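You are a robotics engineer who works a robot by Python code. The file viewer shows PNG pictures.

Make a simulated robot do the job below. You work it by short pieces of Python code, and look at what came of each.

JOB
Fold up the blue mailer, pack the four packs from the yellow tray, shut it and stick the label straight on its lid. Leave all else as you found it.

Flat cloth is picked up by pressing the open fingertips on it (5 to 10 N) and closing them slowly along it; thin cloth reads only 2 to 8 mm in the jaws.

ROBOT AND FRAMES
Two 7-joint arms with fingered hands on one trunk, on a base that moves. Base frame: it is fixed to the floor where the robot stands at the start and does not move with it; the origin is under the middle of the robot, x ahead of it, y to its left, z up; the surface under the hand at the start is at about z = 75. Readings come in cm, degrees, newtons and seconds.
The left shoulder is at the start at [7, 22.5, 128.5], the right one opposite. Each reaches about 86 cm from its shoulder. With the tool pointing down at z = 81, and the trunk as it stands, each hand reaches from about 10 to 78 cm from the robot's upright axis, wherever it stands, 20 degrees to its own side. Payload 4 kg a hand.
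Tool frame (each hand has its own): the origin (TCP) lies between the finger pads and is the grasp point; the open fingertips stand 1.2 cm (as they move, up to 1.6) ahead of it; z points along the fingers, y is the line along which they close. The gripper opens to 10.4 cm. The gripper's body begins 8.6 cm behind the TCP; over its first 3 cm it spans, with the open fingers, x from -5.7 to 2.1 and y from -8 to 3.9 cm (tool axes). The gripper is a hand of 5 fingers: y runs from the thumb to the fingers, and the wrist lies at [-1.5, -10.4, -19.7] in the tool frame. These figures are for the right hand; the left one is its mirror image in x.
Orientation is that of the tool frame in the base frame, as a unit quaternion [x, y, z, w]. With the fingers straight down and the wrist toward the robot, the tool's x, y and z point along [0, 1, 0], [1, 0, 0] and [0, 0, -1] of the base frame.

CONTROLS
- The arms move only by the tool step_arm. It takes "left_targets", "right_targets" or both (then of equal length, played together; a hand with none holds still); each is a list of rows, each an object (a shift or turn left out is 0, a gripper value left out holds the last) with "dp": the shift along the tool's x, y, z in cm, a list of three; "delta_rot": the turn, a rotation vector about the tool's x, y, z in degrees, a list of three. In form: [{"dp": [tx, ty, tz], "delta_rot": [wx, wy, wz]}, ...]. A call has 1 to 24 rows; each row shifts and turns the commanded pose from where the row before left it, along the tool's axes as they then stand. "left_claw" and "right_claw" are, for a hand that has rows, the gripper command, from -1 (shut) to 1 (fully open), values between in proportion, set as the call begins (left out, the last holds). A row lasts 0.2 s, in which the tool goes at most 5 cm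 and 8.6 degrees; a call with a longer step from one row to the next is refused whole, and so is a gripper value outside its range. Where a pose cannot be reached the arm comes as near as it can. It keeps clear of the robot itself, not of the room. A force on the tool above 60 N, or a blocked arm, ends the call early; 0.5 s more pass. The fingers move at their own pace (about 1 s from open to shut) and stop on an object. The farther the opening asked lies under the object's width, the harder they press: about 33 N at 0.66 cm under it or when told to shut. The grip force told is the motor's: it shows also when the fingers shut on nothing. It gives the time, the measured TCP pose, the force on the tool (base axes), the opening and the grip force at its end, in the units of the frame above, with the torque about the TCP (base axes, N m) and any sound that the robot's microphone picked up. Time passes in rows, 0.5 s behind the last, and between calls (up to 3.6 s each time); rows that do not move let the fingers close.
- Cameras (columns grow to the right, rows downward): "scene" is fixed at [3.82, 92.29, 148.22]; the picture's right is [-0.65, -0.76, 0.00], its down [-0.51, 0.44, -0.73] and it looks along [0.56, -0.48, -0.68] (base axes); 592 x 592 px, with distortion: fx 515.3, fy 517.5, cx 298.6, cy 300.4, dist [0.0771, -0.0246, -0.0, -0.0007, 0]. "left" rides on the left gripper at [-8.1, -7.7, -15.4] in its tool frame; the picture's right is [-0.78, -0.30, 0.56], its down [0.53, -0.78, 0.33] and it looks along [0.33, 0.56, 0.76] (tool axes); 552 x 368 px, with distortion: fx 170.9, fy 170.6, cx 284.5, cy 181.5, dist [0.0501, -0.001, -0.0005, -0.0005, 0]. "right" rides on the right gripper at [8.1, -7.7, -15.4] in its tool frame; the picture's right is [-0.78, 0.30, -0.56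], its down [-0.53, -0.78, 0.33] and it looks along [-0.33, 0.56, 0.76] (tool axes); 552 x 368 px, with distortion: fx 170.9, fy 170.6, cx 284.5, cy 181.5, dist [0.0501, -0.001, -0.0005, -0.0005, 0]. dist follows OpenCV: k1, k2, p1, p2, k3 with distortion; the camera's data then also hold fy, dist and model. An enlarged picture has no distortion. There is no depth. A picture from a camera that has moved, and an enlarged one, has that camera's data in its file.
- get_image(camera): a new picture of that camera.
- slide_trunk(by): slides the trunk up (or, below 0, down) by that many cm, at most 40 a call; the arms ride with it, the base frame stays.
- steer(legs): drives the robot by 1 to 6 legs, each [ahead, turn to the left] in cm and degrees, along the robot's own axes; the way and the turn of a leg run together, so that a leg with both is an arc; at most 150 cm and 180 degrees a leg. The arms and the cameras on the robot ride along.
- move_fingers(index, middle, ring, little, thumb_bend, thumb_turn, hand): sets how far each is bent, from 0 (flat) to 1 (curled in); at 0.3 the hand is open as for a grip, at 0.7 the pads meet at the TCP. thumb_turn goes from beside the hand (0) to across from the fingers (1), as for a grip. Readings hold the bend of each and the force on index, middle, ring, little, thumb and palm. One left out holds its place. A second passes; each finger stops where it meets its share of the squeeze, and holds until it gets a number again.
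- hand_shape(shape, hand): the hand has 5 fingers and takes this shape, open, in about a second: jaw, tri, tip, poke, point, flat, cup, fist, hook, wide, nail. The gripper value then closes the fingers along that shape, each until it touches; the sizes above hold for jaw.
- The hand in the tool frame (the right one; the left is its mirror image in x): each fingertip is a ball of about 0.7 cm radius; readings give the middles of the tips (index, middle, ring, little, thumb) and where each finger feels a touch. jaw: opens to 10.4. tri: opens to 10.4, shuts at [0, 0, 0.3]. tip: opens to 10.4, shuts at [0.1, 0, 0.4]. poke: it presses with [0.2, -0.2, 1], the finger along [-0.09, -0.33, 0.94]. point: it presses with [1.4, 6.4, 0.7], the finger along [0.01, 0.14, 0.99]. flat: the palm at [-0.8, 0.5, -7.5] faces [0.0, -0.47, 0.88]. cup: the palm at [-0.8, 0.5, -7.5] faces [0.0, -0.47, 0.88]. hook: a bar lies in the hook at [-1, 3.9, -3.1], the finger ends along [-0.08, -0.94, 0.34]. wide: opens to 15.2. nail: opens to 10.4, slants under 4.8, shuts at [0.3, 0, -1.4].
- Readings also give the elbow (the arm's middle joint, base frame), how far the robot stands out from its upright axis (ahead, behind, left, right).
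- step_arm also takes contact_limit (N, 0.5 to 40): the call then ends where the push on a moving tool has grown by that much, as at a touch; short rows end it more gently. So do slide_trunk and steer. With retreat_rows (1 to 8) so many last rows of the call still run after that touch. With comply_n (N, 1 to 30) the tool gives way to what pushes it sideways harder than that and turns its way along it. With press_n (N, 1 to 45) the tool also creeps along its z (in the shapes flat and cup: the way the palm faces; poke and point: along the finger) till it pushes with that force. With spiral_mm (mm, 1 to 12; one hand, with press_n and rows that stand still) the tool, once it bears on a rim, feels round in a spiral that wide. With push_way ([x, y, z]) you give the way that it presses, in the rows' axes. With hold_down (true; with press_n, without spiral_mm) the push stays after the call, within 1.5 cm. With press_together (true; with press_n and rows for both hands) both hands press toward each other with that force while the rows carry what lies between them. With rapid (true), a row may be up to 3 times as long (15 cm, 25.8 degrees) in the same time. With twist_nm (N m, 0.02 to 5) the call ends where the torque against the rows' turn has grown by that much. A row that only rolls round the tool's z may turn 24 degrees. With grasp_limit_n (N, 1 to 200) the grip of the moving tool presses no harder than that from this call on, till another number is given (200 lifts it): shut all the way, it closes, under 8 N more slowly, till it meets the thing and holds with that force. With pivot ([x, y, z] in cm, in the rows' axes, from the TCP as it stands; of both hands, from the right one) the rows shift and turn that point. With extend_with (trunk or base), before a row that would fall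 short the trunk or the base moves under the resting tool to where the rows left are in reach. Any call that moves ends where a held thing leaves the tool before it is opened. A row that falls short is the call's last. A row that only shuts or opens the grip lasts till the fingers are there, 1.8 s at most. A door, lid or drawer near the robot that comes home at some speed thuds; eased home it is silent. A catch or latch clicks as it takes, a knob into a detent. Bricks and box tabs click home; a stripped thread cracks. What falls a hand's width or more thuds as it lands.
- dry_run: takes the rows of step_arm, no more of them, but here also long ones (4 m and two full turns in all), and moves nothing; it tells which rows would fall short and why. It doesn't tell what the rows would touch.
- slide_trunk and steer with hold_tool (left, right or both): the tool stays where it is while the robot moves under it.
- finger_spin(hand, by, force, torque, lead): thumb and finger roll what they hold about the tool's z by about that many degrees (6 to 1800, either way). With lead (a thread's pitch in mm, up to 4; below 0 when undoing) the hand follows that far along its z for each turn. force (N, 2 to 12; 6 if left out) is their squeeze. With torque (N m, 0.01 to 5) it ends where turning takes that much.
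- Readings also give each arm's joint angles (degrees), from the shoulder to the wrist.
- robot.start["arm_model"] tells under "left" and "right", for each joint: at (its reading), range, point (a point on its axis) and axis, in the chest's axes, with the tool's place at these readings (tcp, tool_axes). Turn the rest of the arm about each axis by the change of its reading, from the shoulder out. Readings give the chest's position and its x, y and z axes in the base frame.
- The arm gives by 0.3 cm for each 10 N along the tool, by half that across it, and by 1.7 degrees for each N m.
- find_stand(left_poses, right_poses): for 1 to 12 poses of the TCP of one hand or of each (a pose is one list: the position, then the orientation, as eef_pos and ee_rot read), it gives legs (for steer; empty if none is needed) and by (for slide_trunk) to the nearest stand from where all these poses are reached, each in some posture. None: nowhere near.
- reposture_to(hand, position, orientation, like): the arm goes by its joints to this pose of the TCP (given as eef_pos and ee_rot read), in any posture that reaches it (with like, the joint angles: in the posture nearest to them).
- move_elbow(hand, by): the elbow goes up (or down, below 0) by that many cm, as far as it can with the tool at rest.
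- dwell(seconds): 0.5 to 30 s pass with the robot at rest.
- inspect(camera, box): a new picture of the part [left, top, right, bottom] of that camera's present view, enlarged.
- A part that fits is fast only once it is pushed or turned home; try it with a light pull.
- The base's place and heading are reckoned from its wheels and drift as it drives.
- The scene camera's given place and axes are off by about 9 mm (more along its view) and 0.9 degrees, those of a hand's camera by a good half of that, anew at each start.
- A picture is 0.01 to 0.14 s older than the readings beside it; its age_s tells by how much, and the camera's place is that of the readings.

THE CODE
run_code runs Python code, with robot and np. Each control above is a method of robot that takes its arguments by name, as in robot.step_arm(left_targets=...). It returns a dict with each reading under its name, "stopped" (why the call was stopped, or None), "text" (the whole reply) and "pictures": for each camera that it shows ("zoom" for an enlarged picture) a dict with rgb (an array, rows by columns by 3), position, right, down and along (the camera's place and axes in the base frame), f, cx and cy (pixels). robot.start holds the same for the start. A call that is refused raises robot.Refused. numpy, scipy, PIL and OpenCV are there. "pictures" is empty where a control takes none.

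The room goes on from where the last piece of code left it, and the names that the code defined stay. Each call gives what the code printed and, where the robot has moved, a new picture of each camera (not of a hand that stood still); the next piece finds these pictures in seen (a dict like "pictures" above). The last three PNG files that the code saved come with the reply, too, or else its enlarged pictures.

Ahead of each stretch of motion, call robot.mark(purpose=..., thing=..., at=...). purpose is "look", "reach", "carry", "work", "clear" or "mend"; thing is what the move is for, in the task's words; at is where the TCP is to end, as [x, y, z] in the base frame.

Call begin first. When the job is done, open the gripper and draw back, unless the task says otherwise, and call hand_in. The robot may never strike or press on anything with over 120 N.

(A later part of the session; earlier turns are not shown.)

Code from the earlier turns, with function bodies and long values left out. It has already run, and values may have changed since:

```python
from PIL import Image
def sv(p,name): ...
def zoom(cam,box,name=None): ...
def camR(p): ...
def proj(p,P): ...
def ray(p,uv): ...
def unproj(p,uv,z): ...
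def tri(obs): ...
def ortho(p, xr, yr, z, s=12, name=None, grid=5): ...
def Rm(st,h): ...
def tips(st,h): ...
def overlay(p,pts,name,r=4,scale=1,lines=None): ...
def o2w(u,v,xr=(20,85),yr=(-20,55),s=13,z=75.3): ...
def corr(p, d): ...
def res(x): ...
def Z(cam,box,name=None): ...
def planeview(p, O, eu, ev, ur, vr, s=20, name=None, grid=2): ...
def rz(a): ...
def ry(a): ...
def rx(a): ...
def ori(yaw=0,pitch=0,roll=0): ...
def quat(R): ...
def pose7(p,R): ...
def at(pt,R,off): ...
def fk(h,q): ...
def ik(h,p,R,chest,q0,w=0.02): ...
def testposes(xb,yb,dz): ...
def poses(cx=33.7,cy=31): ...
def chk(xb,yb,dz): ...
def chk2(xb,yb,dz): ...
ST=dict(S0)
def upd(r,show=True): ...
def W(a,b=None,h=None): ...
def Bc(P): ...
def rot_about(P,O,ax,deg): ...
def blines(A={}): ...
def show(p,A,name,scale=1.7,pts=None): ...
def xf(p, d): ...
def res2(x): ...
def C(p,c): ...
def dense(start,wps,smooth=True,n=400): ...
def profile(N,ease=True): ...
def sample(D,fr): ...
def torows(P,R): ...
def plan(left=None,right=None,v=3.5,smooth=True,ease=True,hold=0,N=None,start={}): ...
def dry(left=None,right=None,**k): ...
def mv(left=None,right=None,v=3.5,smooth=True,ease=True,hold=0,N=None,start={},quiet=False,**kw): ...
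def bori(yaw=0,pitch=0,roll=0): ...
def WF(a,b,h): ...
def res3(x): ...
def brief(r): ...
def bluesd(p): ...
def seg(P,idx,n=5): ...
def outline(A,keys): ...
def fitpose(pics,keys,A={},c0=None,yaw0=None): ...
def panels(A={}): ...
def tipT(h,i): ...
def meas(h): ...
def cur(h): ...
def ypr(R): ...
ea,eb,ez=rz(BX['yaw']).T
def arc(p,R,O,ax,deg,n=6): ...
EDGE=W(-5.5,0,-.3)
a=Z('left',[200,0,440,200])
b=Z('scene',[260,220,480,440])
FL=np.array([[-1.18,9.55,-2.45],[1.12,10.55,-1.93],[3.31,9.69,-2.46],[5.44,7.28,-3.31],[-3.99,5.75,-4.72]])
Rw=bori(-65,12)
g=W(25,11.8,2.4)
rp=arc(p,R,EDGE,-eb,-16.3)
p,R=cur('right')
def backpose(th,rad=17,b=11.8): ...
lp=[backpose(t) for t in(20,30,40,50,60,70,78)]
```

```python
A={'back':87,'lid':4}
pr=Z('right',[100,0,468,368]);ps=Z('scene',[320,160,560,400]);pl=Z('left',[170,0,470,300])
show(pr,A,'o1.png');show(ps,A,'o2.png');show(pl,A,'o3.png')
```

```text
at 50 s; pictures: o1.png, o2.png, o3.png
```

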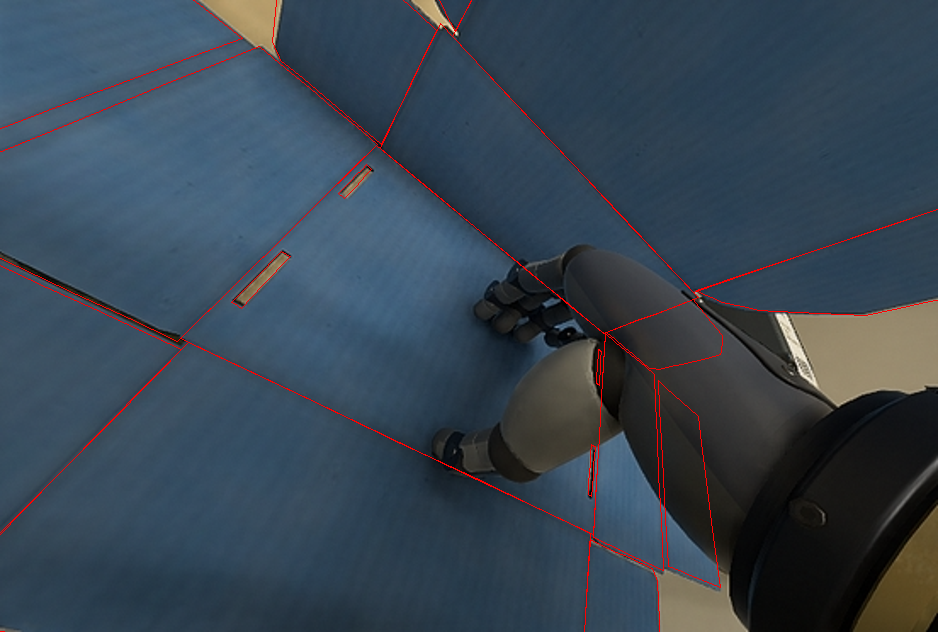

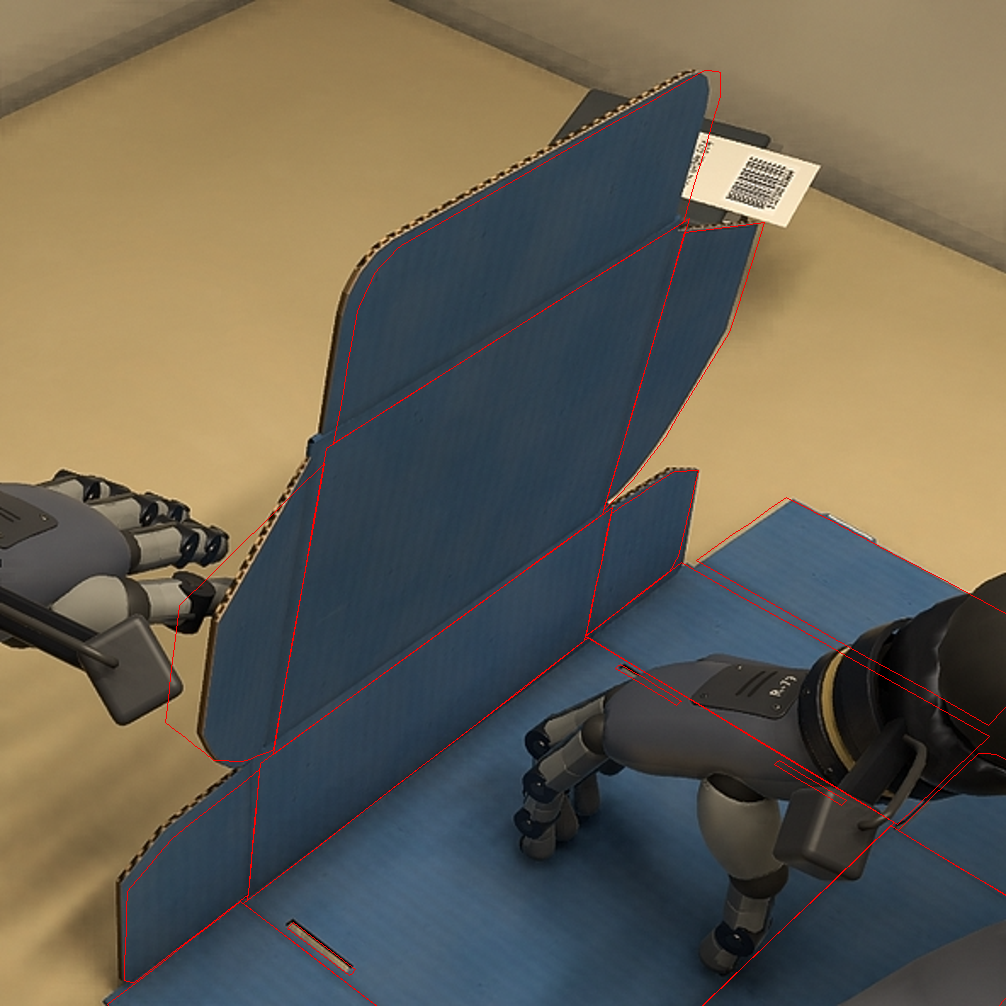

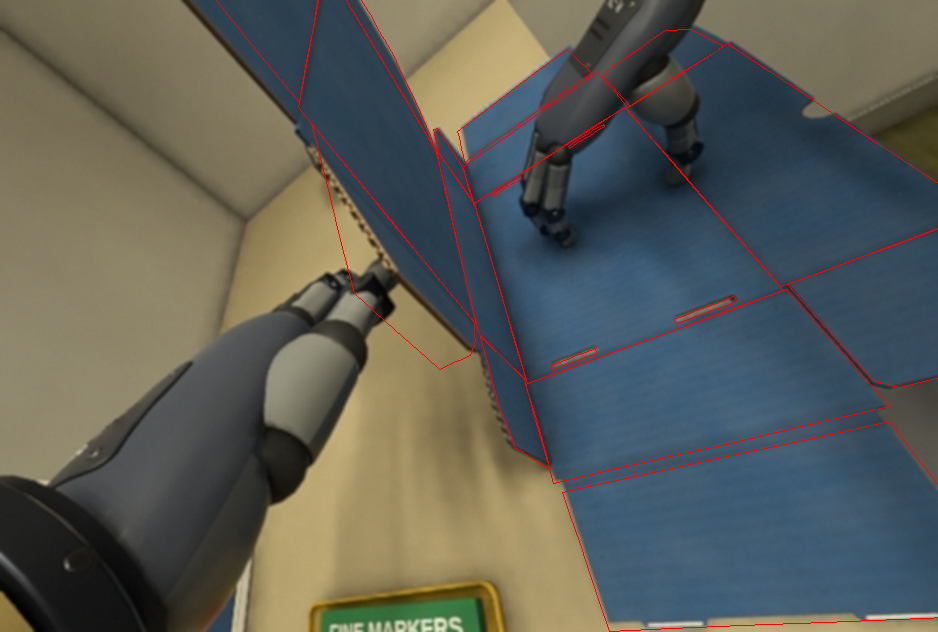

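```python
lp=[backpose(t) for t in(86,95)]
r=mv(left=lp,v=1.5,hold=2);print(Bc(tips(ST,'left'))[4])
pk=C(r['pictures']['left'],'left')
lp=[backpose(t) for t in(86,77,68)]
r=mv(left=lp,v=2,hold=2);print(Bc(tips(ST,'left'))[4])
show(pk,{'back':104,'lid':3,'wL':17},'o1.png',2)
ps=Z('scene',[320,160,560,400]);show(ps,{'back':85,'lid':0,'wL':12},'o2.png')
```

```text
* left_mean force [0.93, 0.28, 0.19]
  * left_touch [None, None, None, None, [-4.97, 5.79, -4.05]]
  * right_mean force [-3.36, -2.45, 24.67]
  * right_still pressing with 24
  * right_touch [None, [-1.01, 4.36, 1.19], None, None, [0.44, -4.83, 1.09]]
l p [39.26, 50.27, 88.85] F [1.7, 0.5, 0.4] M [-0.04, 0.04, 0.01] w 0.0 ff [0.0, 0.0, 0.1, 0.0, 1.1, 0.1] el [12.86, 80.8, 103.8]
r p [30.37, 29.26, 76.42] F [-3.8, -0.7, 24.5] M [-0.11, 0.05, -0.11] w 7.12 ff [0.1, 13.0, 0.0, 0.0, 11.9, 0.0] el [-1.34, 5.28, 90.82]
[ 3.75 15.18 18.89]
Traceback (most recent call last):
  File "code41", line 4, in <module>
    pk=C(r['pictures']['left'],'left')
         ~~~~~~~~~~~~~^^^^^^^^
KeyError: 'left'
at 52 s; pictures: scene, left
```

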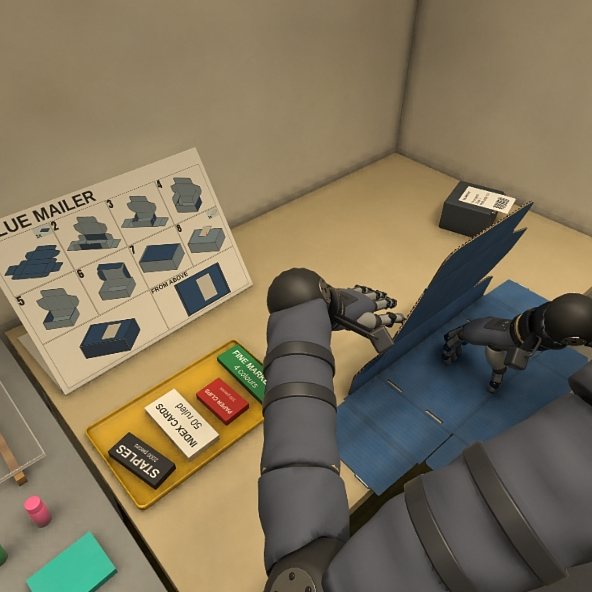

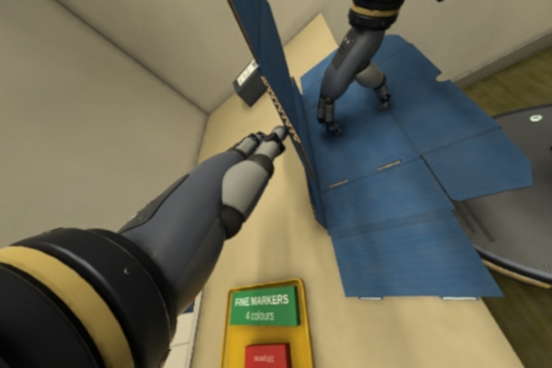

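```python
ps=Z('scene',[320,160,560,400]);show(ps,{'back':103,'lid':2.5,'wL':17},'o1.png')
lp=[backpose(t) for t in(86,77,68)]
r=mv(left=lp,v=2,hold=2);print(Bc(tips(ST,'left'))[4])
ps=Z('scene',[320,160,560,400]);show(ps,{'back':85,'lid':0,'wL':12},'o2.png')
```

```text
* left_mean force [0.8, 0.45, -0.01]
  * left_touch [None, None, None, None, [-4.78, 6.3, -4.68]]
  * right_mean force [-2.64, -1.65, 24.61]
  * right_still pressing with 24
  * right_touch [None, [-0.96, 4.13, 1.16], None, None, [0.38, -4.81, 1.07]]
l p [46.85, 50.69, 87.05] F [1.1, -0.5, 0.5] M [0.0, 0.07, 0.01] w 0.0 ff [0.0, 0.1, 0.0, 0.1, 1.0, 0.0] el [17.04, 77.45, 102.37]
r p [30.4, 29.24, 76.42] F [-3.8, -1.9, 25.5] M [-0.14, -0.03, -0.11] w 7.05 ff [0.1, 13.8, 0.1, 0.0, 10.7, 0.0] el [-1.34, 5.28, 90.82]
[11.74 15.17 17.08]
at 54 s; pictures: scene, left, o1.png, o2.png
```

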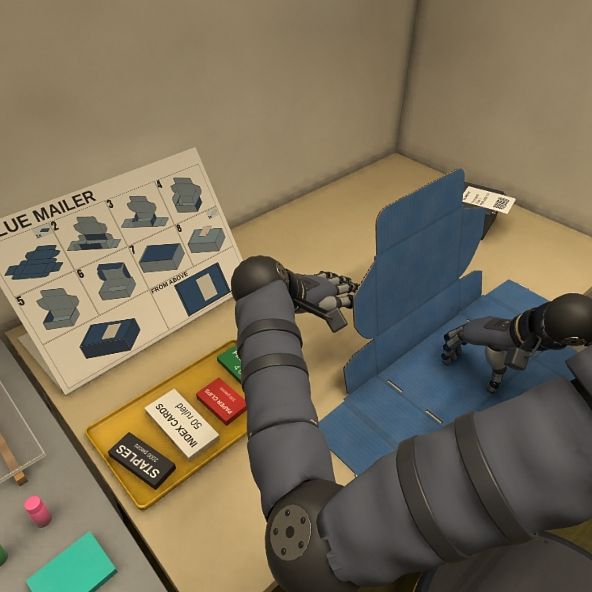

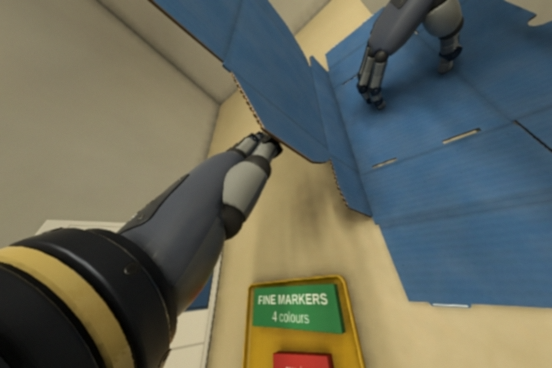

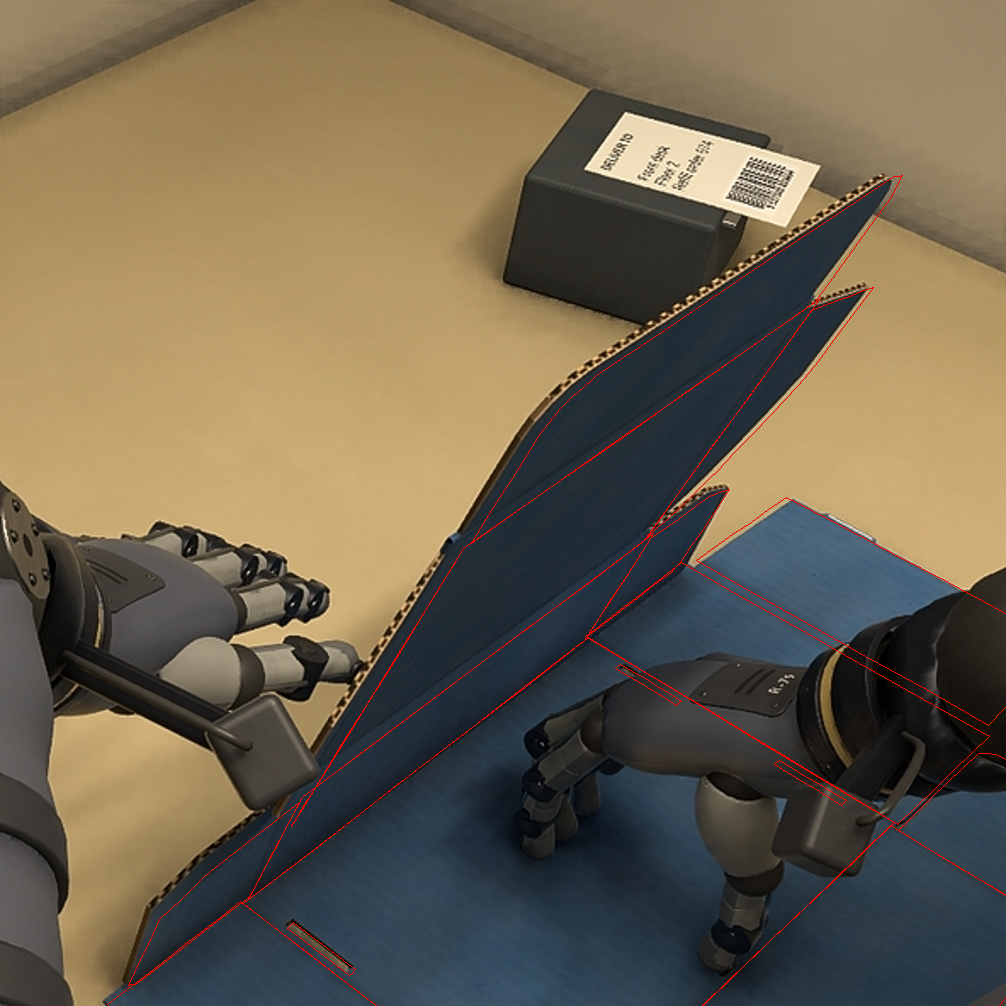

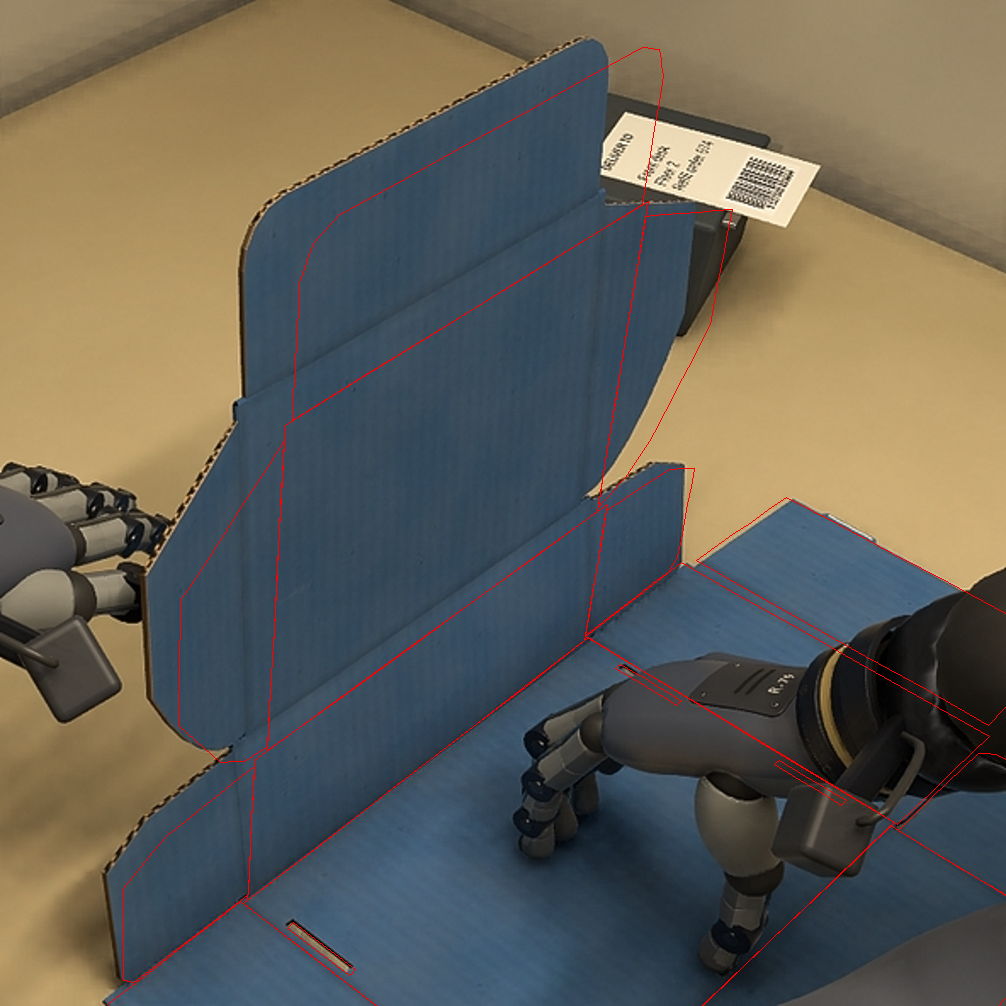

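```python
for i in range(3):
    r=robot.dwell(seconds=4);upd(r,False);print(r['clock'],r['left_mean force'],r['left_finger forces'])
```

```text
57.6 [0.58, 0.25, -0.28] [0.1, 0.0, 0.0, 0.1, 0.8, 0.1]
61.6 [0.73, -0.09, -0.1] [0.1, 0.0, 0.0, 0.0, 0.6, 0.0]
65.6 [0.64, 0.3, 0.04] [0.0, 0.0, 0.0, 0.0, 0.6, 0.0]
at 66 s; pictures: scene
```

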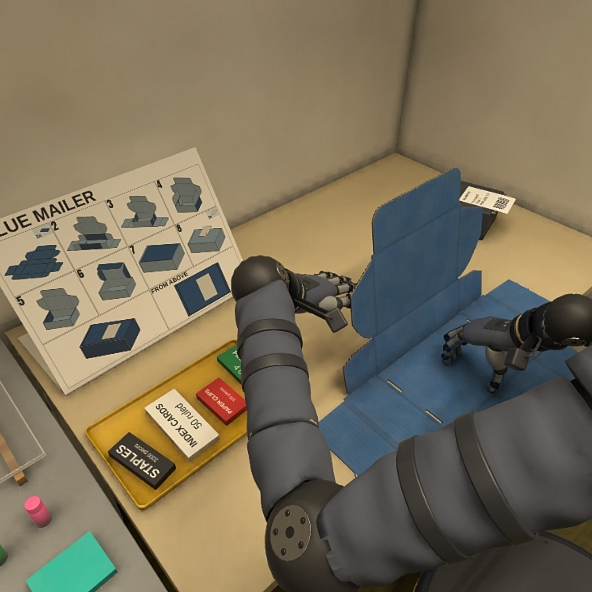

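```python
pa=Z('scene',[320,160,560,400])
out=[]
for i in range(6):
    r=robot.dwell(seconds=2);upd(r,False);out.append((r['clock'],r['left_mean force'][0],r['left_finger forces'][4]))
print(out)
pb=Z('scene',[320,160,560,400])
g=lambda p:p['rgb'].mean(2)
Image.fromarray(np.dstack([g(ps),g(pa),g(pb)]).astype(np.uint8)).resize((1000,1000)).save('z1.png')
```

```text
[(67.6, 0.62, 0.7), (69.6, 0.62, 0.7), (71.6, 0.77, 0.7), (73.7, 0.61, 0.6), (75.7, 0.88, 0.7), (77.7, 0.65, 0.8)]
at 78 s; pictures: scene, z1.png
```

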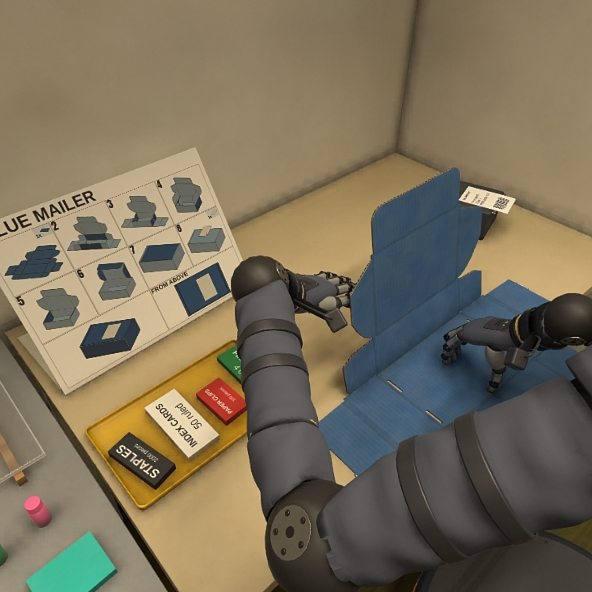

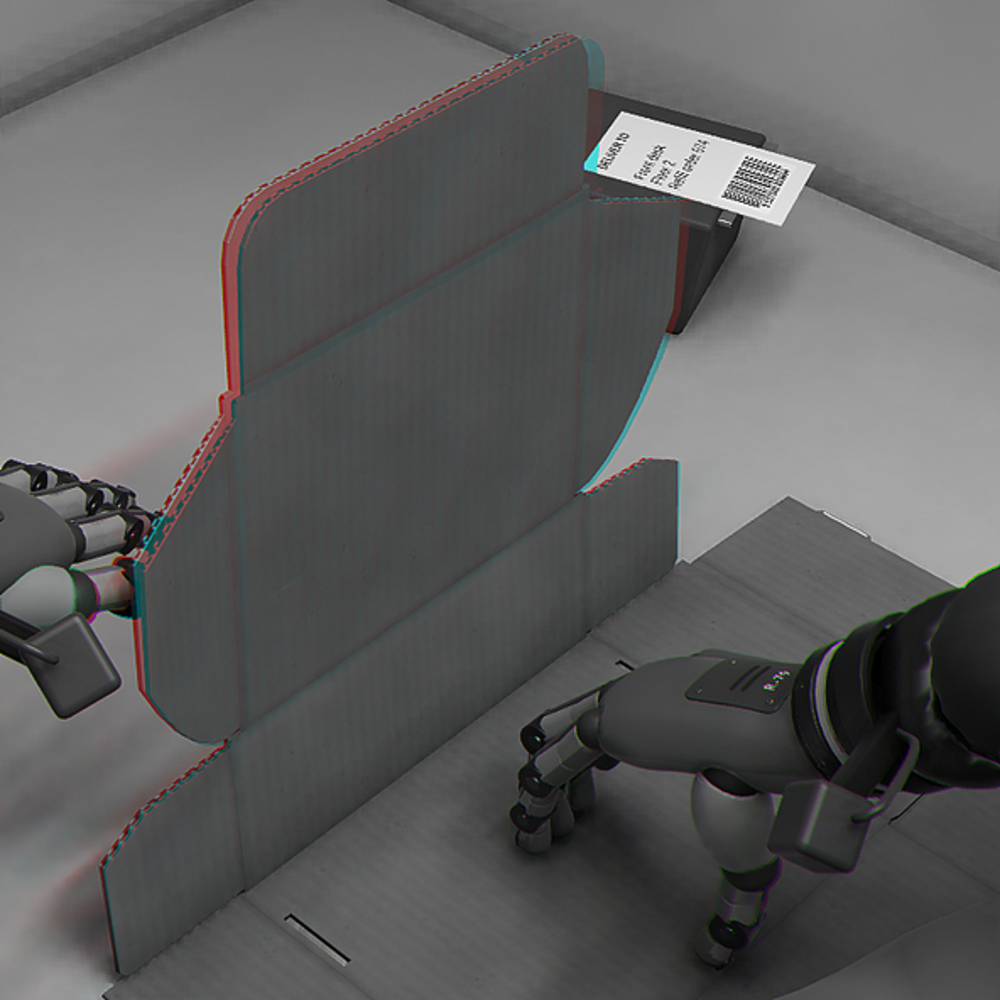

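```python
robot.mark(purpose='work',thing='blue mailer (hold the floor with a low hand, under the lid)',at=[float(v) for v in W(-2,.3,-.5)])
p,R=cur('right')
r=mv(right=[(p+[0,0,.3],R)],N=1,hold=3,press_n=7,hold_down=True)
r=upd(robot.move_fingers(thumb_turn=0.05,thumb_bend=0.3,hand='right'));print(ST['right_fingertips'],ST['right_bend'])
p,R=cur('right');O=p+R@tipT('right',1)
rp=arc(p,R,O,-eb,29)
dry(right=rp)
```

```text
* left_mean force [1.27, -0.15, -0.13]
  * left_touch [None, None, None, None, [-4.22, 5.82, -5.16]]
  * right_mean force [-1.08, -0.03, 6.77]
  * right_still pressing with 7
  * right_touch [None, [-1.04, 4.4, 1.23], None, None, None]
l p [47.03, 50.73, 87.07] F [0.2, 0.2, 0.4] M [-0.02, 0.01, 0.03] w 0.0 ff [0.0, 0.0, 0.0, 0.0, 0.6, 0.0] el [17.04, 77.45, 102.37]
r p [30.23, 29.25, 76.47] F [-1.5, 1.1, 4.8] M [-0.05, -0.19, 0.02] w 7.01 ff [0.1, 5.2, 0.0, 0.0, 0.1, 0.0] el [-1.53, 4.99, 90.57]
  * left_mean force [0.39, 0.36, 0.27]
  * left_touch [None, None, None, None, [-4.48, 5.63, -5.1]]
  * right_mean force [-0.57, 0.65, 4.94]
  * right_touch [[0.97, 4.59, 1.21], [-1.03, 4.27, 1.1], None, None, None]
l p [47.04, 50.72, 87.04] F [1.1, 0.7, -0.1] M [-0.03, 0.08, 0.12] w 0.0 ff [0.1, 0.0, 0.1, 0.1, 0.7, 0.0] el [17.04, 77.45, 102.37]
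r p [30.25, 29.23, 76.42] F [-0.3, 0.0, 5.4] M [-0.05, -0.18, 0.05] w 10.46 ff [0.4, 4.6, 0.0, 0.0, 0.0, 0.0] el [-1.21, 4.97, 90.4]
[[0.59, 4.22, 0.4], [-1.0, 4.28, 0.29], [-2.61, 4.36, 0.02], [-4.29, 4.34, -1.28], [6.88, -5.59, -1.89]] [0.43, 0.42, 0.43, 0.43, 0.3, 0.51]
7 rows; every row is in reach
right fingertips at the last pose, as now bent (base frame): [[34.4, 30.0, 75.8], [34.6, 28.3, 75.9], [34.5, 26.7, 76.2], [34.0, 25.1, 77.4], [24.4, 35.9, 73.1]]
at 80 s; pictures: scene, right
```

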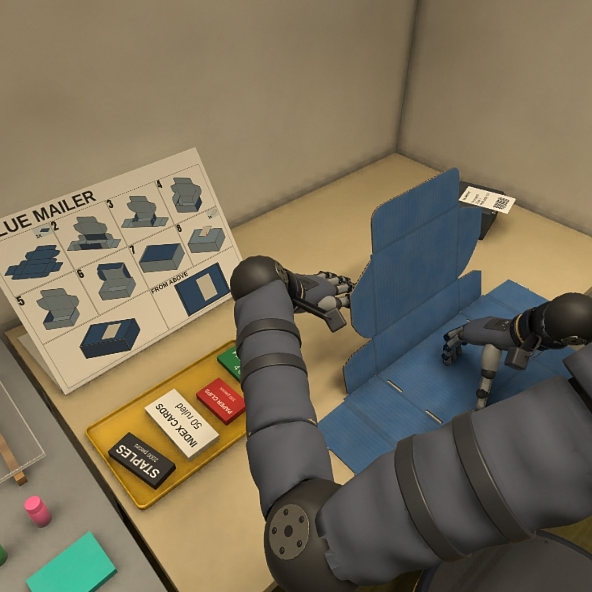

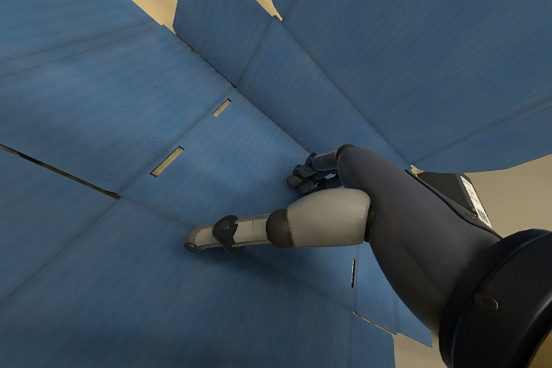

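```python
r=upd(robot.dwell(seconds=1));print(ST['right_fingertips'],ST['right_bend'])
p,R=cur('right');O=p+R@tipT('right',1)
rp=arc(p,R,O,-eb,29)
dry(right=rp)
```

```text
* left_mean force [0.63, 0.08, -0.23]
  * left_touch [None, None, None, None, [-4.2, 5.76, -5.14]]
  * right_mean force [-0.61, 0.59, 4.98]
  * right_touch [[0.94, 4.64, 1.19], [-0.94, 4.24, 1.15], None, None, None]
l p [47.03, 50.73, 87.03] F [0.3, 0.1, -0.6] M [0.02, 0.06, 0.03] w 0.0 ff [0.0, 0.0, 0.1, 0.0, 0.7, 0.0] el [17.04, 77.45, 102.37]
r p [30.25, 29.23, 76.42] F [-0.6, 0.0, 4.4] M [-0.06, -0.2, 0.02] w 12.87 ff [0.5, 4.6, 0.0, 0.0, 0.0, 0.0] el [-1.21, 4.97, 90.4]
[[0.59, 4.22, 0.4], [-1.0, 4.28, 0.29], [-2.61, 4.36, 0.02], [-4.18, 4.29, -1.26], [10.47, -3.62, -6.58]] [0.43, 0.42, 0.43, 0.43, 0.33, 0.12]
7 rows; every row is in reach
right fingertips at the last pose, as now bent (base frame): [[34.4, 30.0, 75.8], [34.6, 28.3, 75.9], [34.5, 26.7, 76.2], [33.9, 25.2, 77.3], [23.7, 39.4, 78.1]]
at 81 s; pictures: scene, right
```

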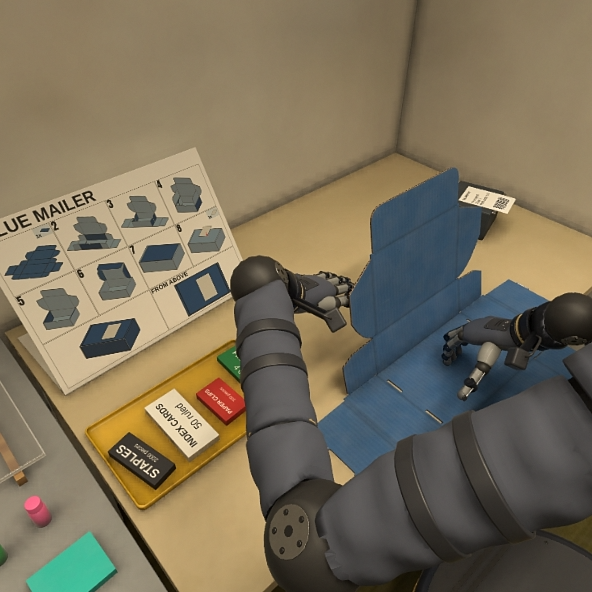

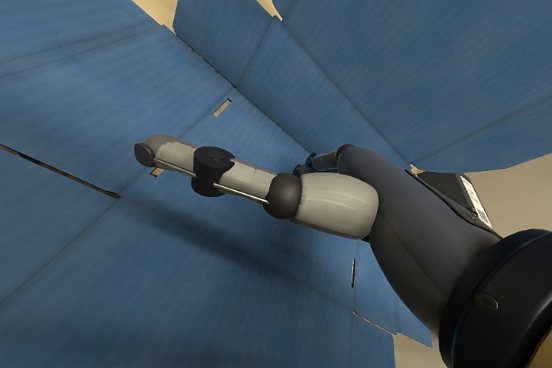

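```python
def down_way(h): return [float(v) for v in cur(h)[1].T@np.array([0,0,-1.])]
def hold(h,n,dz=0,rows=3):
    p,R=cur(h)
    return mv(**{h:[(p+[0,0,dz],R)]},N=1,hold=rows,press_n=n,push_way=down_way(h),hold_down=True)
r=mv(right=rp,v=2.5)
r=hold('right',6);print(Bc(tips(ST,'right')))
def thumbpose(th,rad=18.3,b=15.0):
    t=np.radians(th);R=bori(-78,6)
    return at(W(8.1+rad*np.cos(t),b,rad*np.sin(t)),R,FL[4]),R
lp=[thumbpose(t) for t in(90,100,110,120,130)]
dry(left=lp)
robot.mark(purpose='work',thing='blue mailer (over-bend the back wall so that it stays upright)',at=[float(v) for v in lp[-1][0]])
r=mv(left=lp,v=2,hold=3);print(Bc(tips(ST,'left'))[4])
```

```text
* left_touch [None, None, None, None, [-4.4, 5.62, -5.25]]
  * right_touch [[0.62, 4.0, 0.9], [-1.16, 4.5, 1.18], None, None, None]
l p [47.06, 50.71, 87.03] F [0.9, 1.1, 0.8] M [-0.01, 0.03, 0.07] w 0.0 ff [0.0, 0.0, 0.1, 0.0, 0.7, 0.0] el [17.04, 77.45, 102.37]
r p [30.57, 29.38, 74.11] F [-0.9, -0.5, 2.6] M [0.02, -0.07, 0.0] w 13.24 ff [1.2, 1.0, 0.0, 0.1, 0.0, 0.1] el [-6.82, 3.04, 92.25]
  * left_mean force [0.63, 0.29, 0.13]
  * left_touch [None, None, None, None, [-4.29, 5.85, -5.12]]
  * right_mean force [-1.18, -0.49, 4.52]
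  * right_still pressing with 6
  * right_touch [[0.57, 4.0, 0.88], [-1.04, 4.62, 1.15], None, None, None]
l p [47.02, 50.71, 87.03] F [0.7, 0.2, 0.3] M [0.02, 0.04, 0.06] w 0.0 ff [0.0, 0.0, 0.0, 0.1, 0.7, 0.1] el [17.04, 77.45, 102.37]
r p [30.47, 29.32, 74.12] F [-1.4, -1.0, 6.6] M [0.0, -0.29, -0.05] w 13.25 ff [1.6, 4.9, 0.0, 0.0, 0.0, 0.0] el [-6.82, 3.04, 92.25]
[[ 1.06  1.12  0.64]
 [ 1.18 -0.55  0.63]
 [ 0.99 -2.11  0.93]
 [ 0.26 -3.79  1.97]
 [-9.37 11.04  3.58]]
6 rows; every row is in reach
left fingertips at the last pose, as now bent (base frame): [[32.8, 40.6, 87.6], [35.3, 40.2, 87.1], [37.1, 41.5, 87.5], [38.6, 44.5, 88.1], [29.5, 43.9, 89.4]]
  * left_mean force [0.78, 0.37, 0.26]
  * left_touch [None, None, None, None, [-3.99, 6.06, -3.91]]
  * right_mean force [-0.65, -0.22, 5.54]
  * right_still pressing with 6
  * right_touch [[0.6, 4.08, 0.94], [-1.06, 4.59, 1.06], None, None, None]
l p [31.52, 49.9, 83.98] F [1.1, 0.2, -0.7] M [0.0, 0.03, 0.05] w 0.0 ff [0.0, 0.1, 0.0, 0.1, 0.7, 0.1] el [6.86, 83.01, 104.43]
r p [30.49, 29.34, 74.1] F [-0.5, -0.5, 4.7] M [-0.05, -0.25, 0.03] w 13.25 ff [1.6, 3.8, 0.1, 0.0, 0.0, 0.1] el [-6.82, 3.04, 92.25]
[-3.25 14.99 13.98]
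at 89 s; pictures: scene, right, left
```

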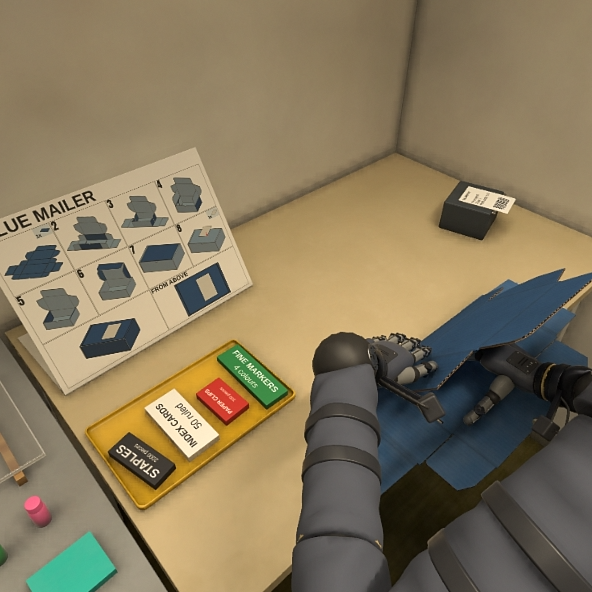

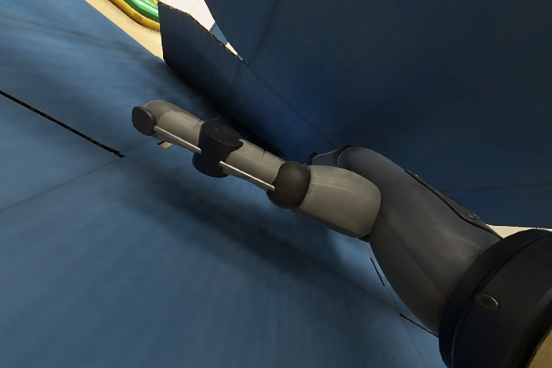

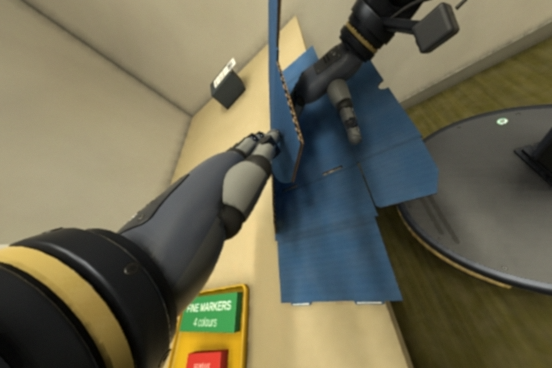

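```python
out=[]
for i in range(2):
    r=robot.dwell(seconds=1.5);upd(r,False);out.append((r['left_mean force'],r['left_finger forces'][4]))
print(out)
A={'back':128,'lid':3,'wL':14}
pl=Z('left',[200,0,440,240]);show(pl,A,'o1.png');ps=Z('scene',[380,240,592,452]);show(ps,A,'o2.png');pr=Z('right',[100,0,468,368]);show(pr,A,'o3.png')
```

```text
[([0.73, 0.21, 0.5], 0.7), ([0.55, 0.32, 0.32], 0.8)]
at 92 s; pictures: scene, o1.png, o2.png, o3.png
```

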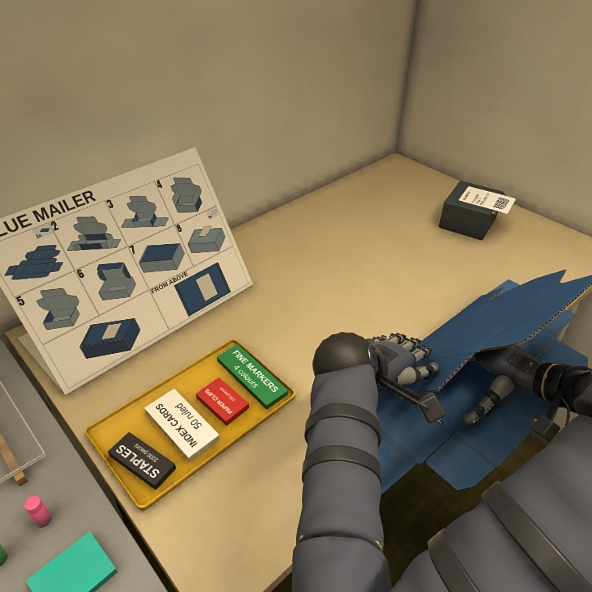

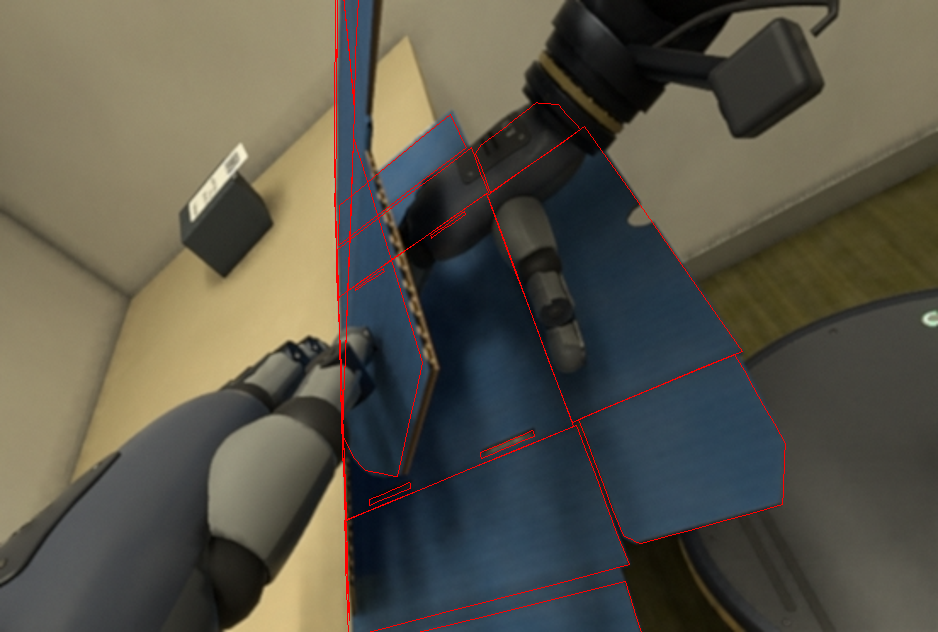

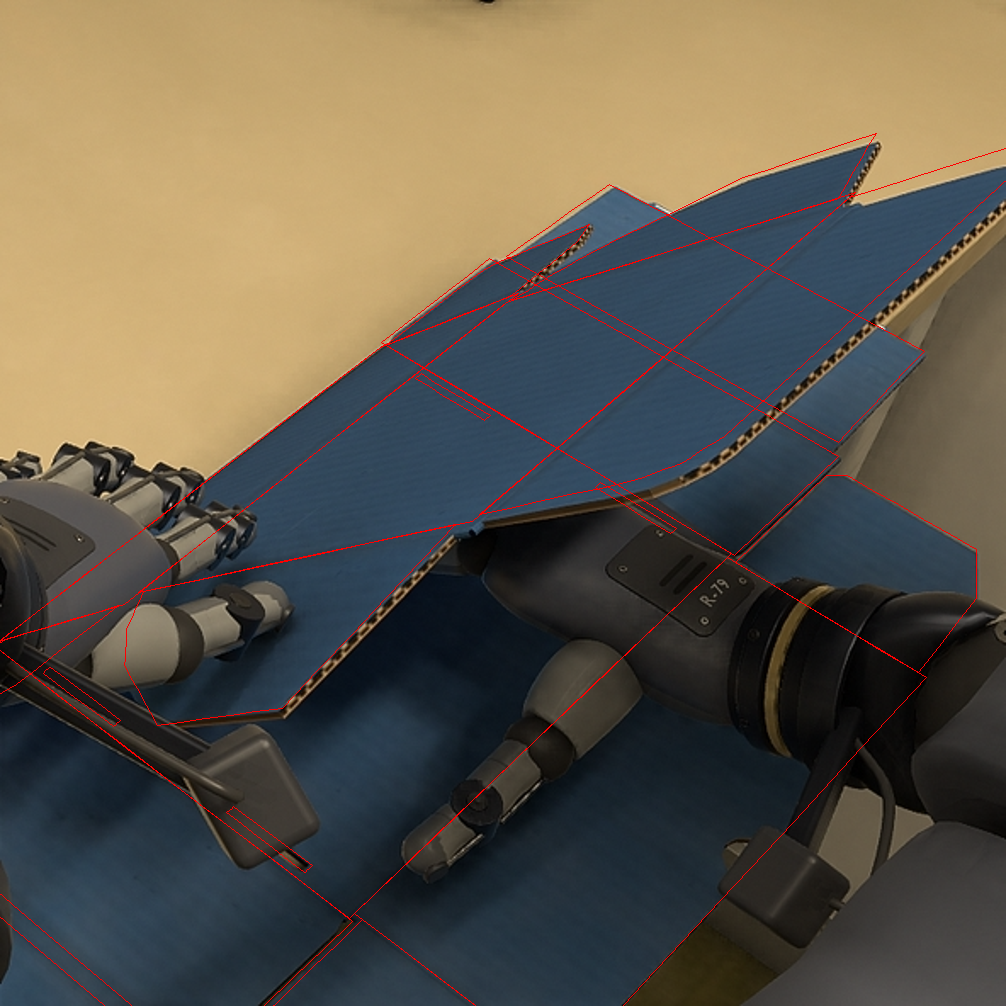

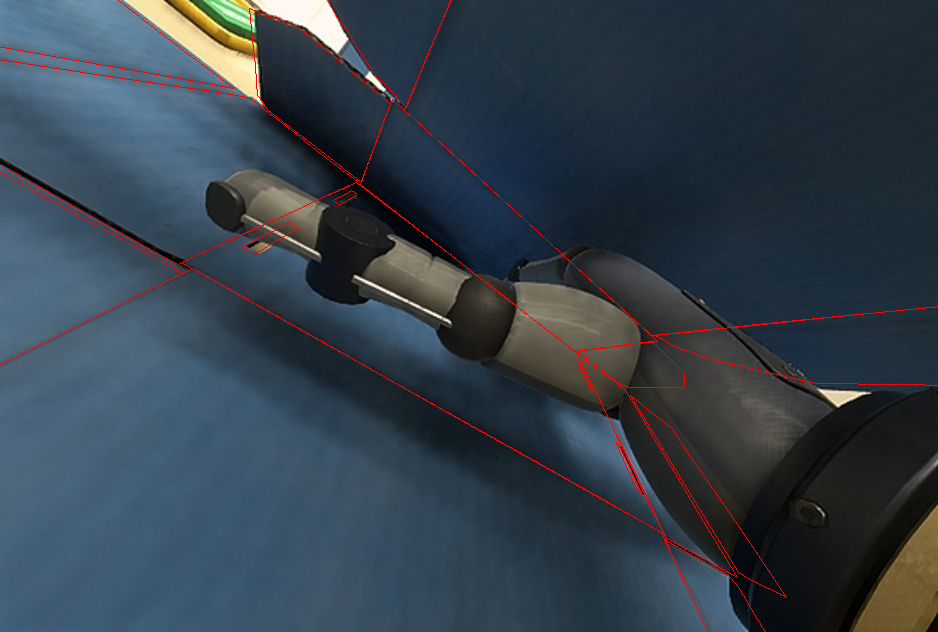

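```python
r=mv(left=[thumbpose(t) for t in(136,142)],v=1.2,hold=3);print(Bc(tips(ST,'left'))[4])
ps=Z('scene',[380,240,592,452]);show(ps,{'back':140,'lid':4.5,'wL':17},'o1.png')
r=mv(left=[thumbpose(t) for t in(130,118,106,94,82)],v=2.2,hold=4);print(Bc(tips(ST,'left'))[4])
```

```text
* left_mean force [1.13, -0.01, 1.46]
  * left_touch [[-1.56, 9.72, -2.17], None, None, None, [-4.11, 6.09, -3.93]]
  * right_mean force [-0.66, -0.19, 5.61]
  * right_still pressing with 6
  * right_touch [[0.65, 4.06, 0.92], [-1.09, 4.56, 1.21], None, None, None]
l p [29.02, 49.84, 81.36] F [1.4, -0.2, 2.0] M [-0.16, 0.03, 0.1] w 9.57 ff [1.6, 0.0, 0.0, 0.1, 0.4, 0.0] el [5.1, 83.07, 104.63]
r p [30.49, 29.34, 74.11] F [-1.1, -0.1, 6.0] M [-0.03, -0.25, 0.0] w 13.25 ff [1.3, 4.3, 0.0, 0.0, 0.0, 0.0] el [-6.82, 3.04, 92.25]
[-5.69 15.03 11.38]
  * left_mean force [0.32, -0.03, 0.12]
  * right_mean force [-0.67, -0.14, 5.59]
  * right_still pressing with 6
  * right_touch [[0.6, 4.08, 0.9], [-1.05, 4.6, 1.28], None, None, None]
l p [45.86, 50.6, 88.08] F [-0.3, -0.2, -0.2] M [-0.01, 0.0, 0.0] w 0.0 ff [0.0, 0.1, 0.1, 0.0, 0.3, 0.0] el [17.13, 77.5, 103.07]
r p [30.49, 29.34, 74.11] F [-0.5, 0.2, 5.3] M [-0.01, -0.24, -0.03] w 13.25 ff [1.3, 4.1, 0.0, 0.0, 0.0, 0.1] el [-6.82, 3.04, 92.25]
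[10.62 15.13 18.08]
at 97 s; pictures: scene, left, o1.png
```

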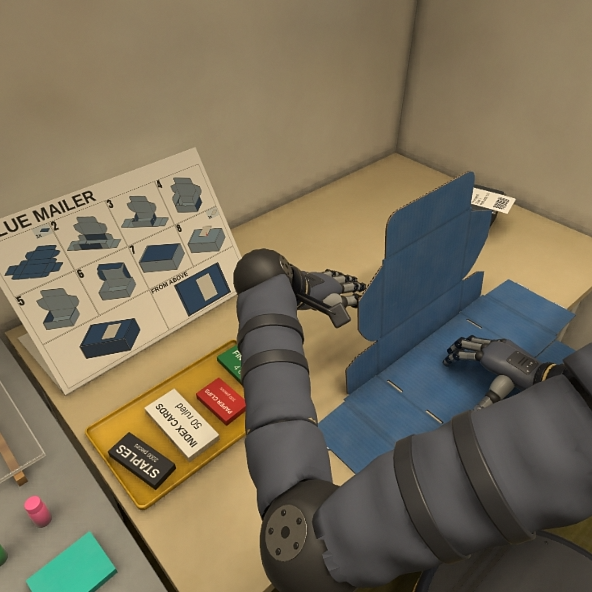

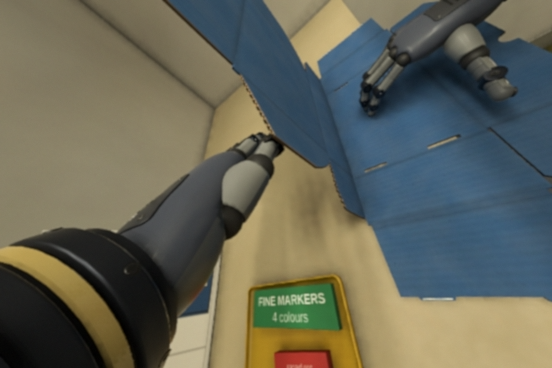

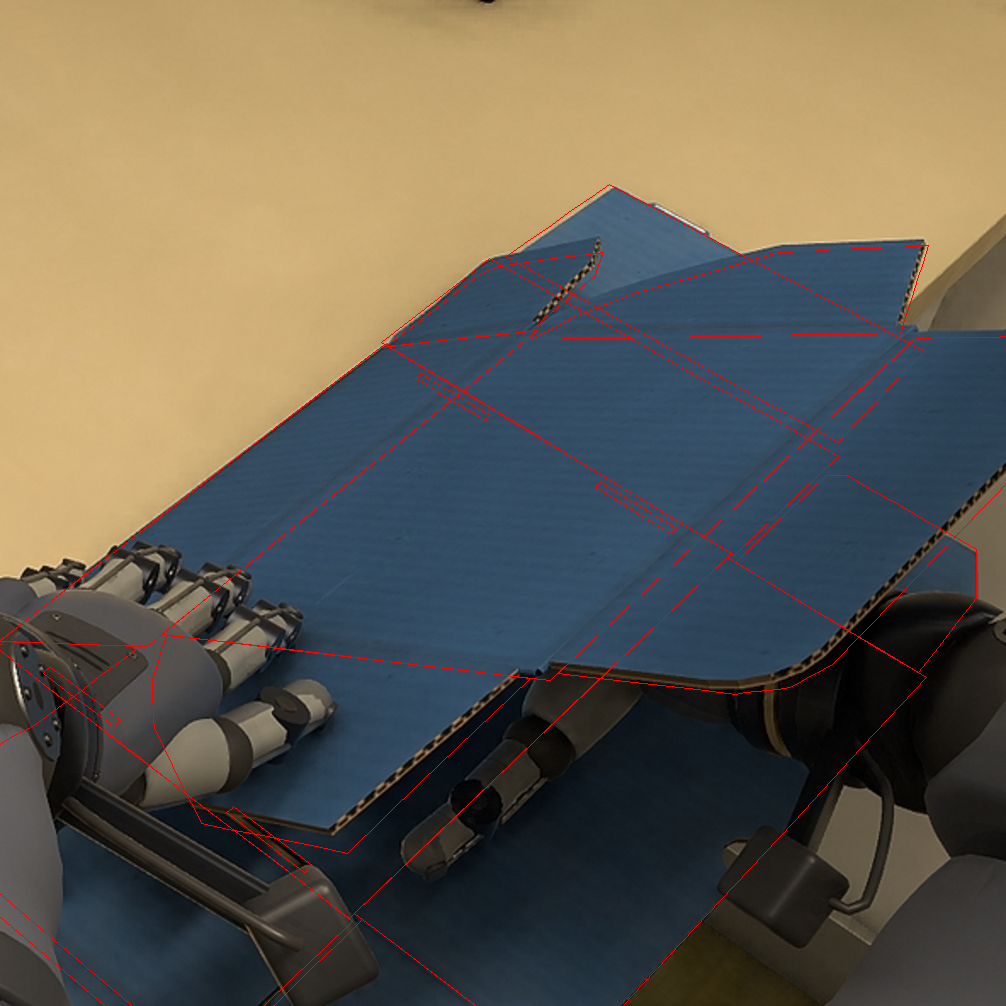

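```python
def frontpose(th,yaw=-48,pitch=12,rad=6.3,b=3.5,off=1.05):
    t=np.radians(th);d=np.array([-np.cos(t),0,np.sin(t)]);n=np.array([-np.sin(t),0,-np.cos(t)])
    Rb=ori(yaw,pitch);T=(FL[:4]-FL[1])@Rb.T
    w=np.exp(-(T@n-(T@n).min())/.4);w/=w.sum()
    m=np.array([-8.1,b,0])+d*(rad-w@(T@d))+n*(off-(T@n).min())
    R=bori(yaw,pitch);return at(W(m),R,FL[1]),R
for th in(0,45,90,135):
    p,R=frontpose(th);print(th,Bc(p+FL@R.T).ravel())
p0,R0_=frontpose(0,off=1.7)
pl_,Rl_=cur('left')
lp=[(pl_+rz(2.5)@[3,9,-1],Rl_),(at(W(-8,24,11),bori(-66,8),FL[1]),bori(-66,8)),(at(W(-19,13,3),bori(-54,11),FL[1]),bori(-54,11)),(p0+rz(2.5)@[-3.8,2.5,-.3],R0_),(p0,R0_)]
dry(left=lp,v=4)
```

```text
0 [-17.01   2.77  -1.42 -14.57   3.5   -1.72 -13.58   5.67  -1.38 -13.69   8.98  -1.05 -21.9    4.     0.01]
45 [-16.69   2.77   3.42 -14.26   3.5    3.12 -13.27   5.67   3.46 -13.38   8.98   3.79 -21.58   4.     4.85]
90 [-12.58   2.77   6.14 -10.14   3.5    5.84  -9.15   5.67   6.18  -9.26   8.98   6.51 -17.47   4.     7.57]
135 [ -7.72   2.77   5.25  -5.29   3.5    4.95  -4.29   5.67   5.29  -4.41   8.98   5.62 -12.61   4.     6.68]
21 rows; every row is in reach
left fingertips at the last pose, as now bent (base frame): [[16.3, 30.9, 73.3], [18.7, 31.7, 72.9], [19.6, 33.8, 73.2], [19.4, 37.3, 73.6], [11.3, 32.0, 74.6]]
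at 97 s; pictures: scene
```

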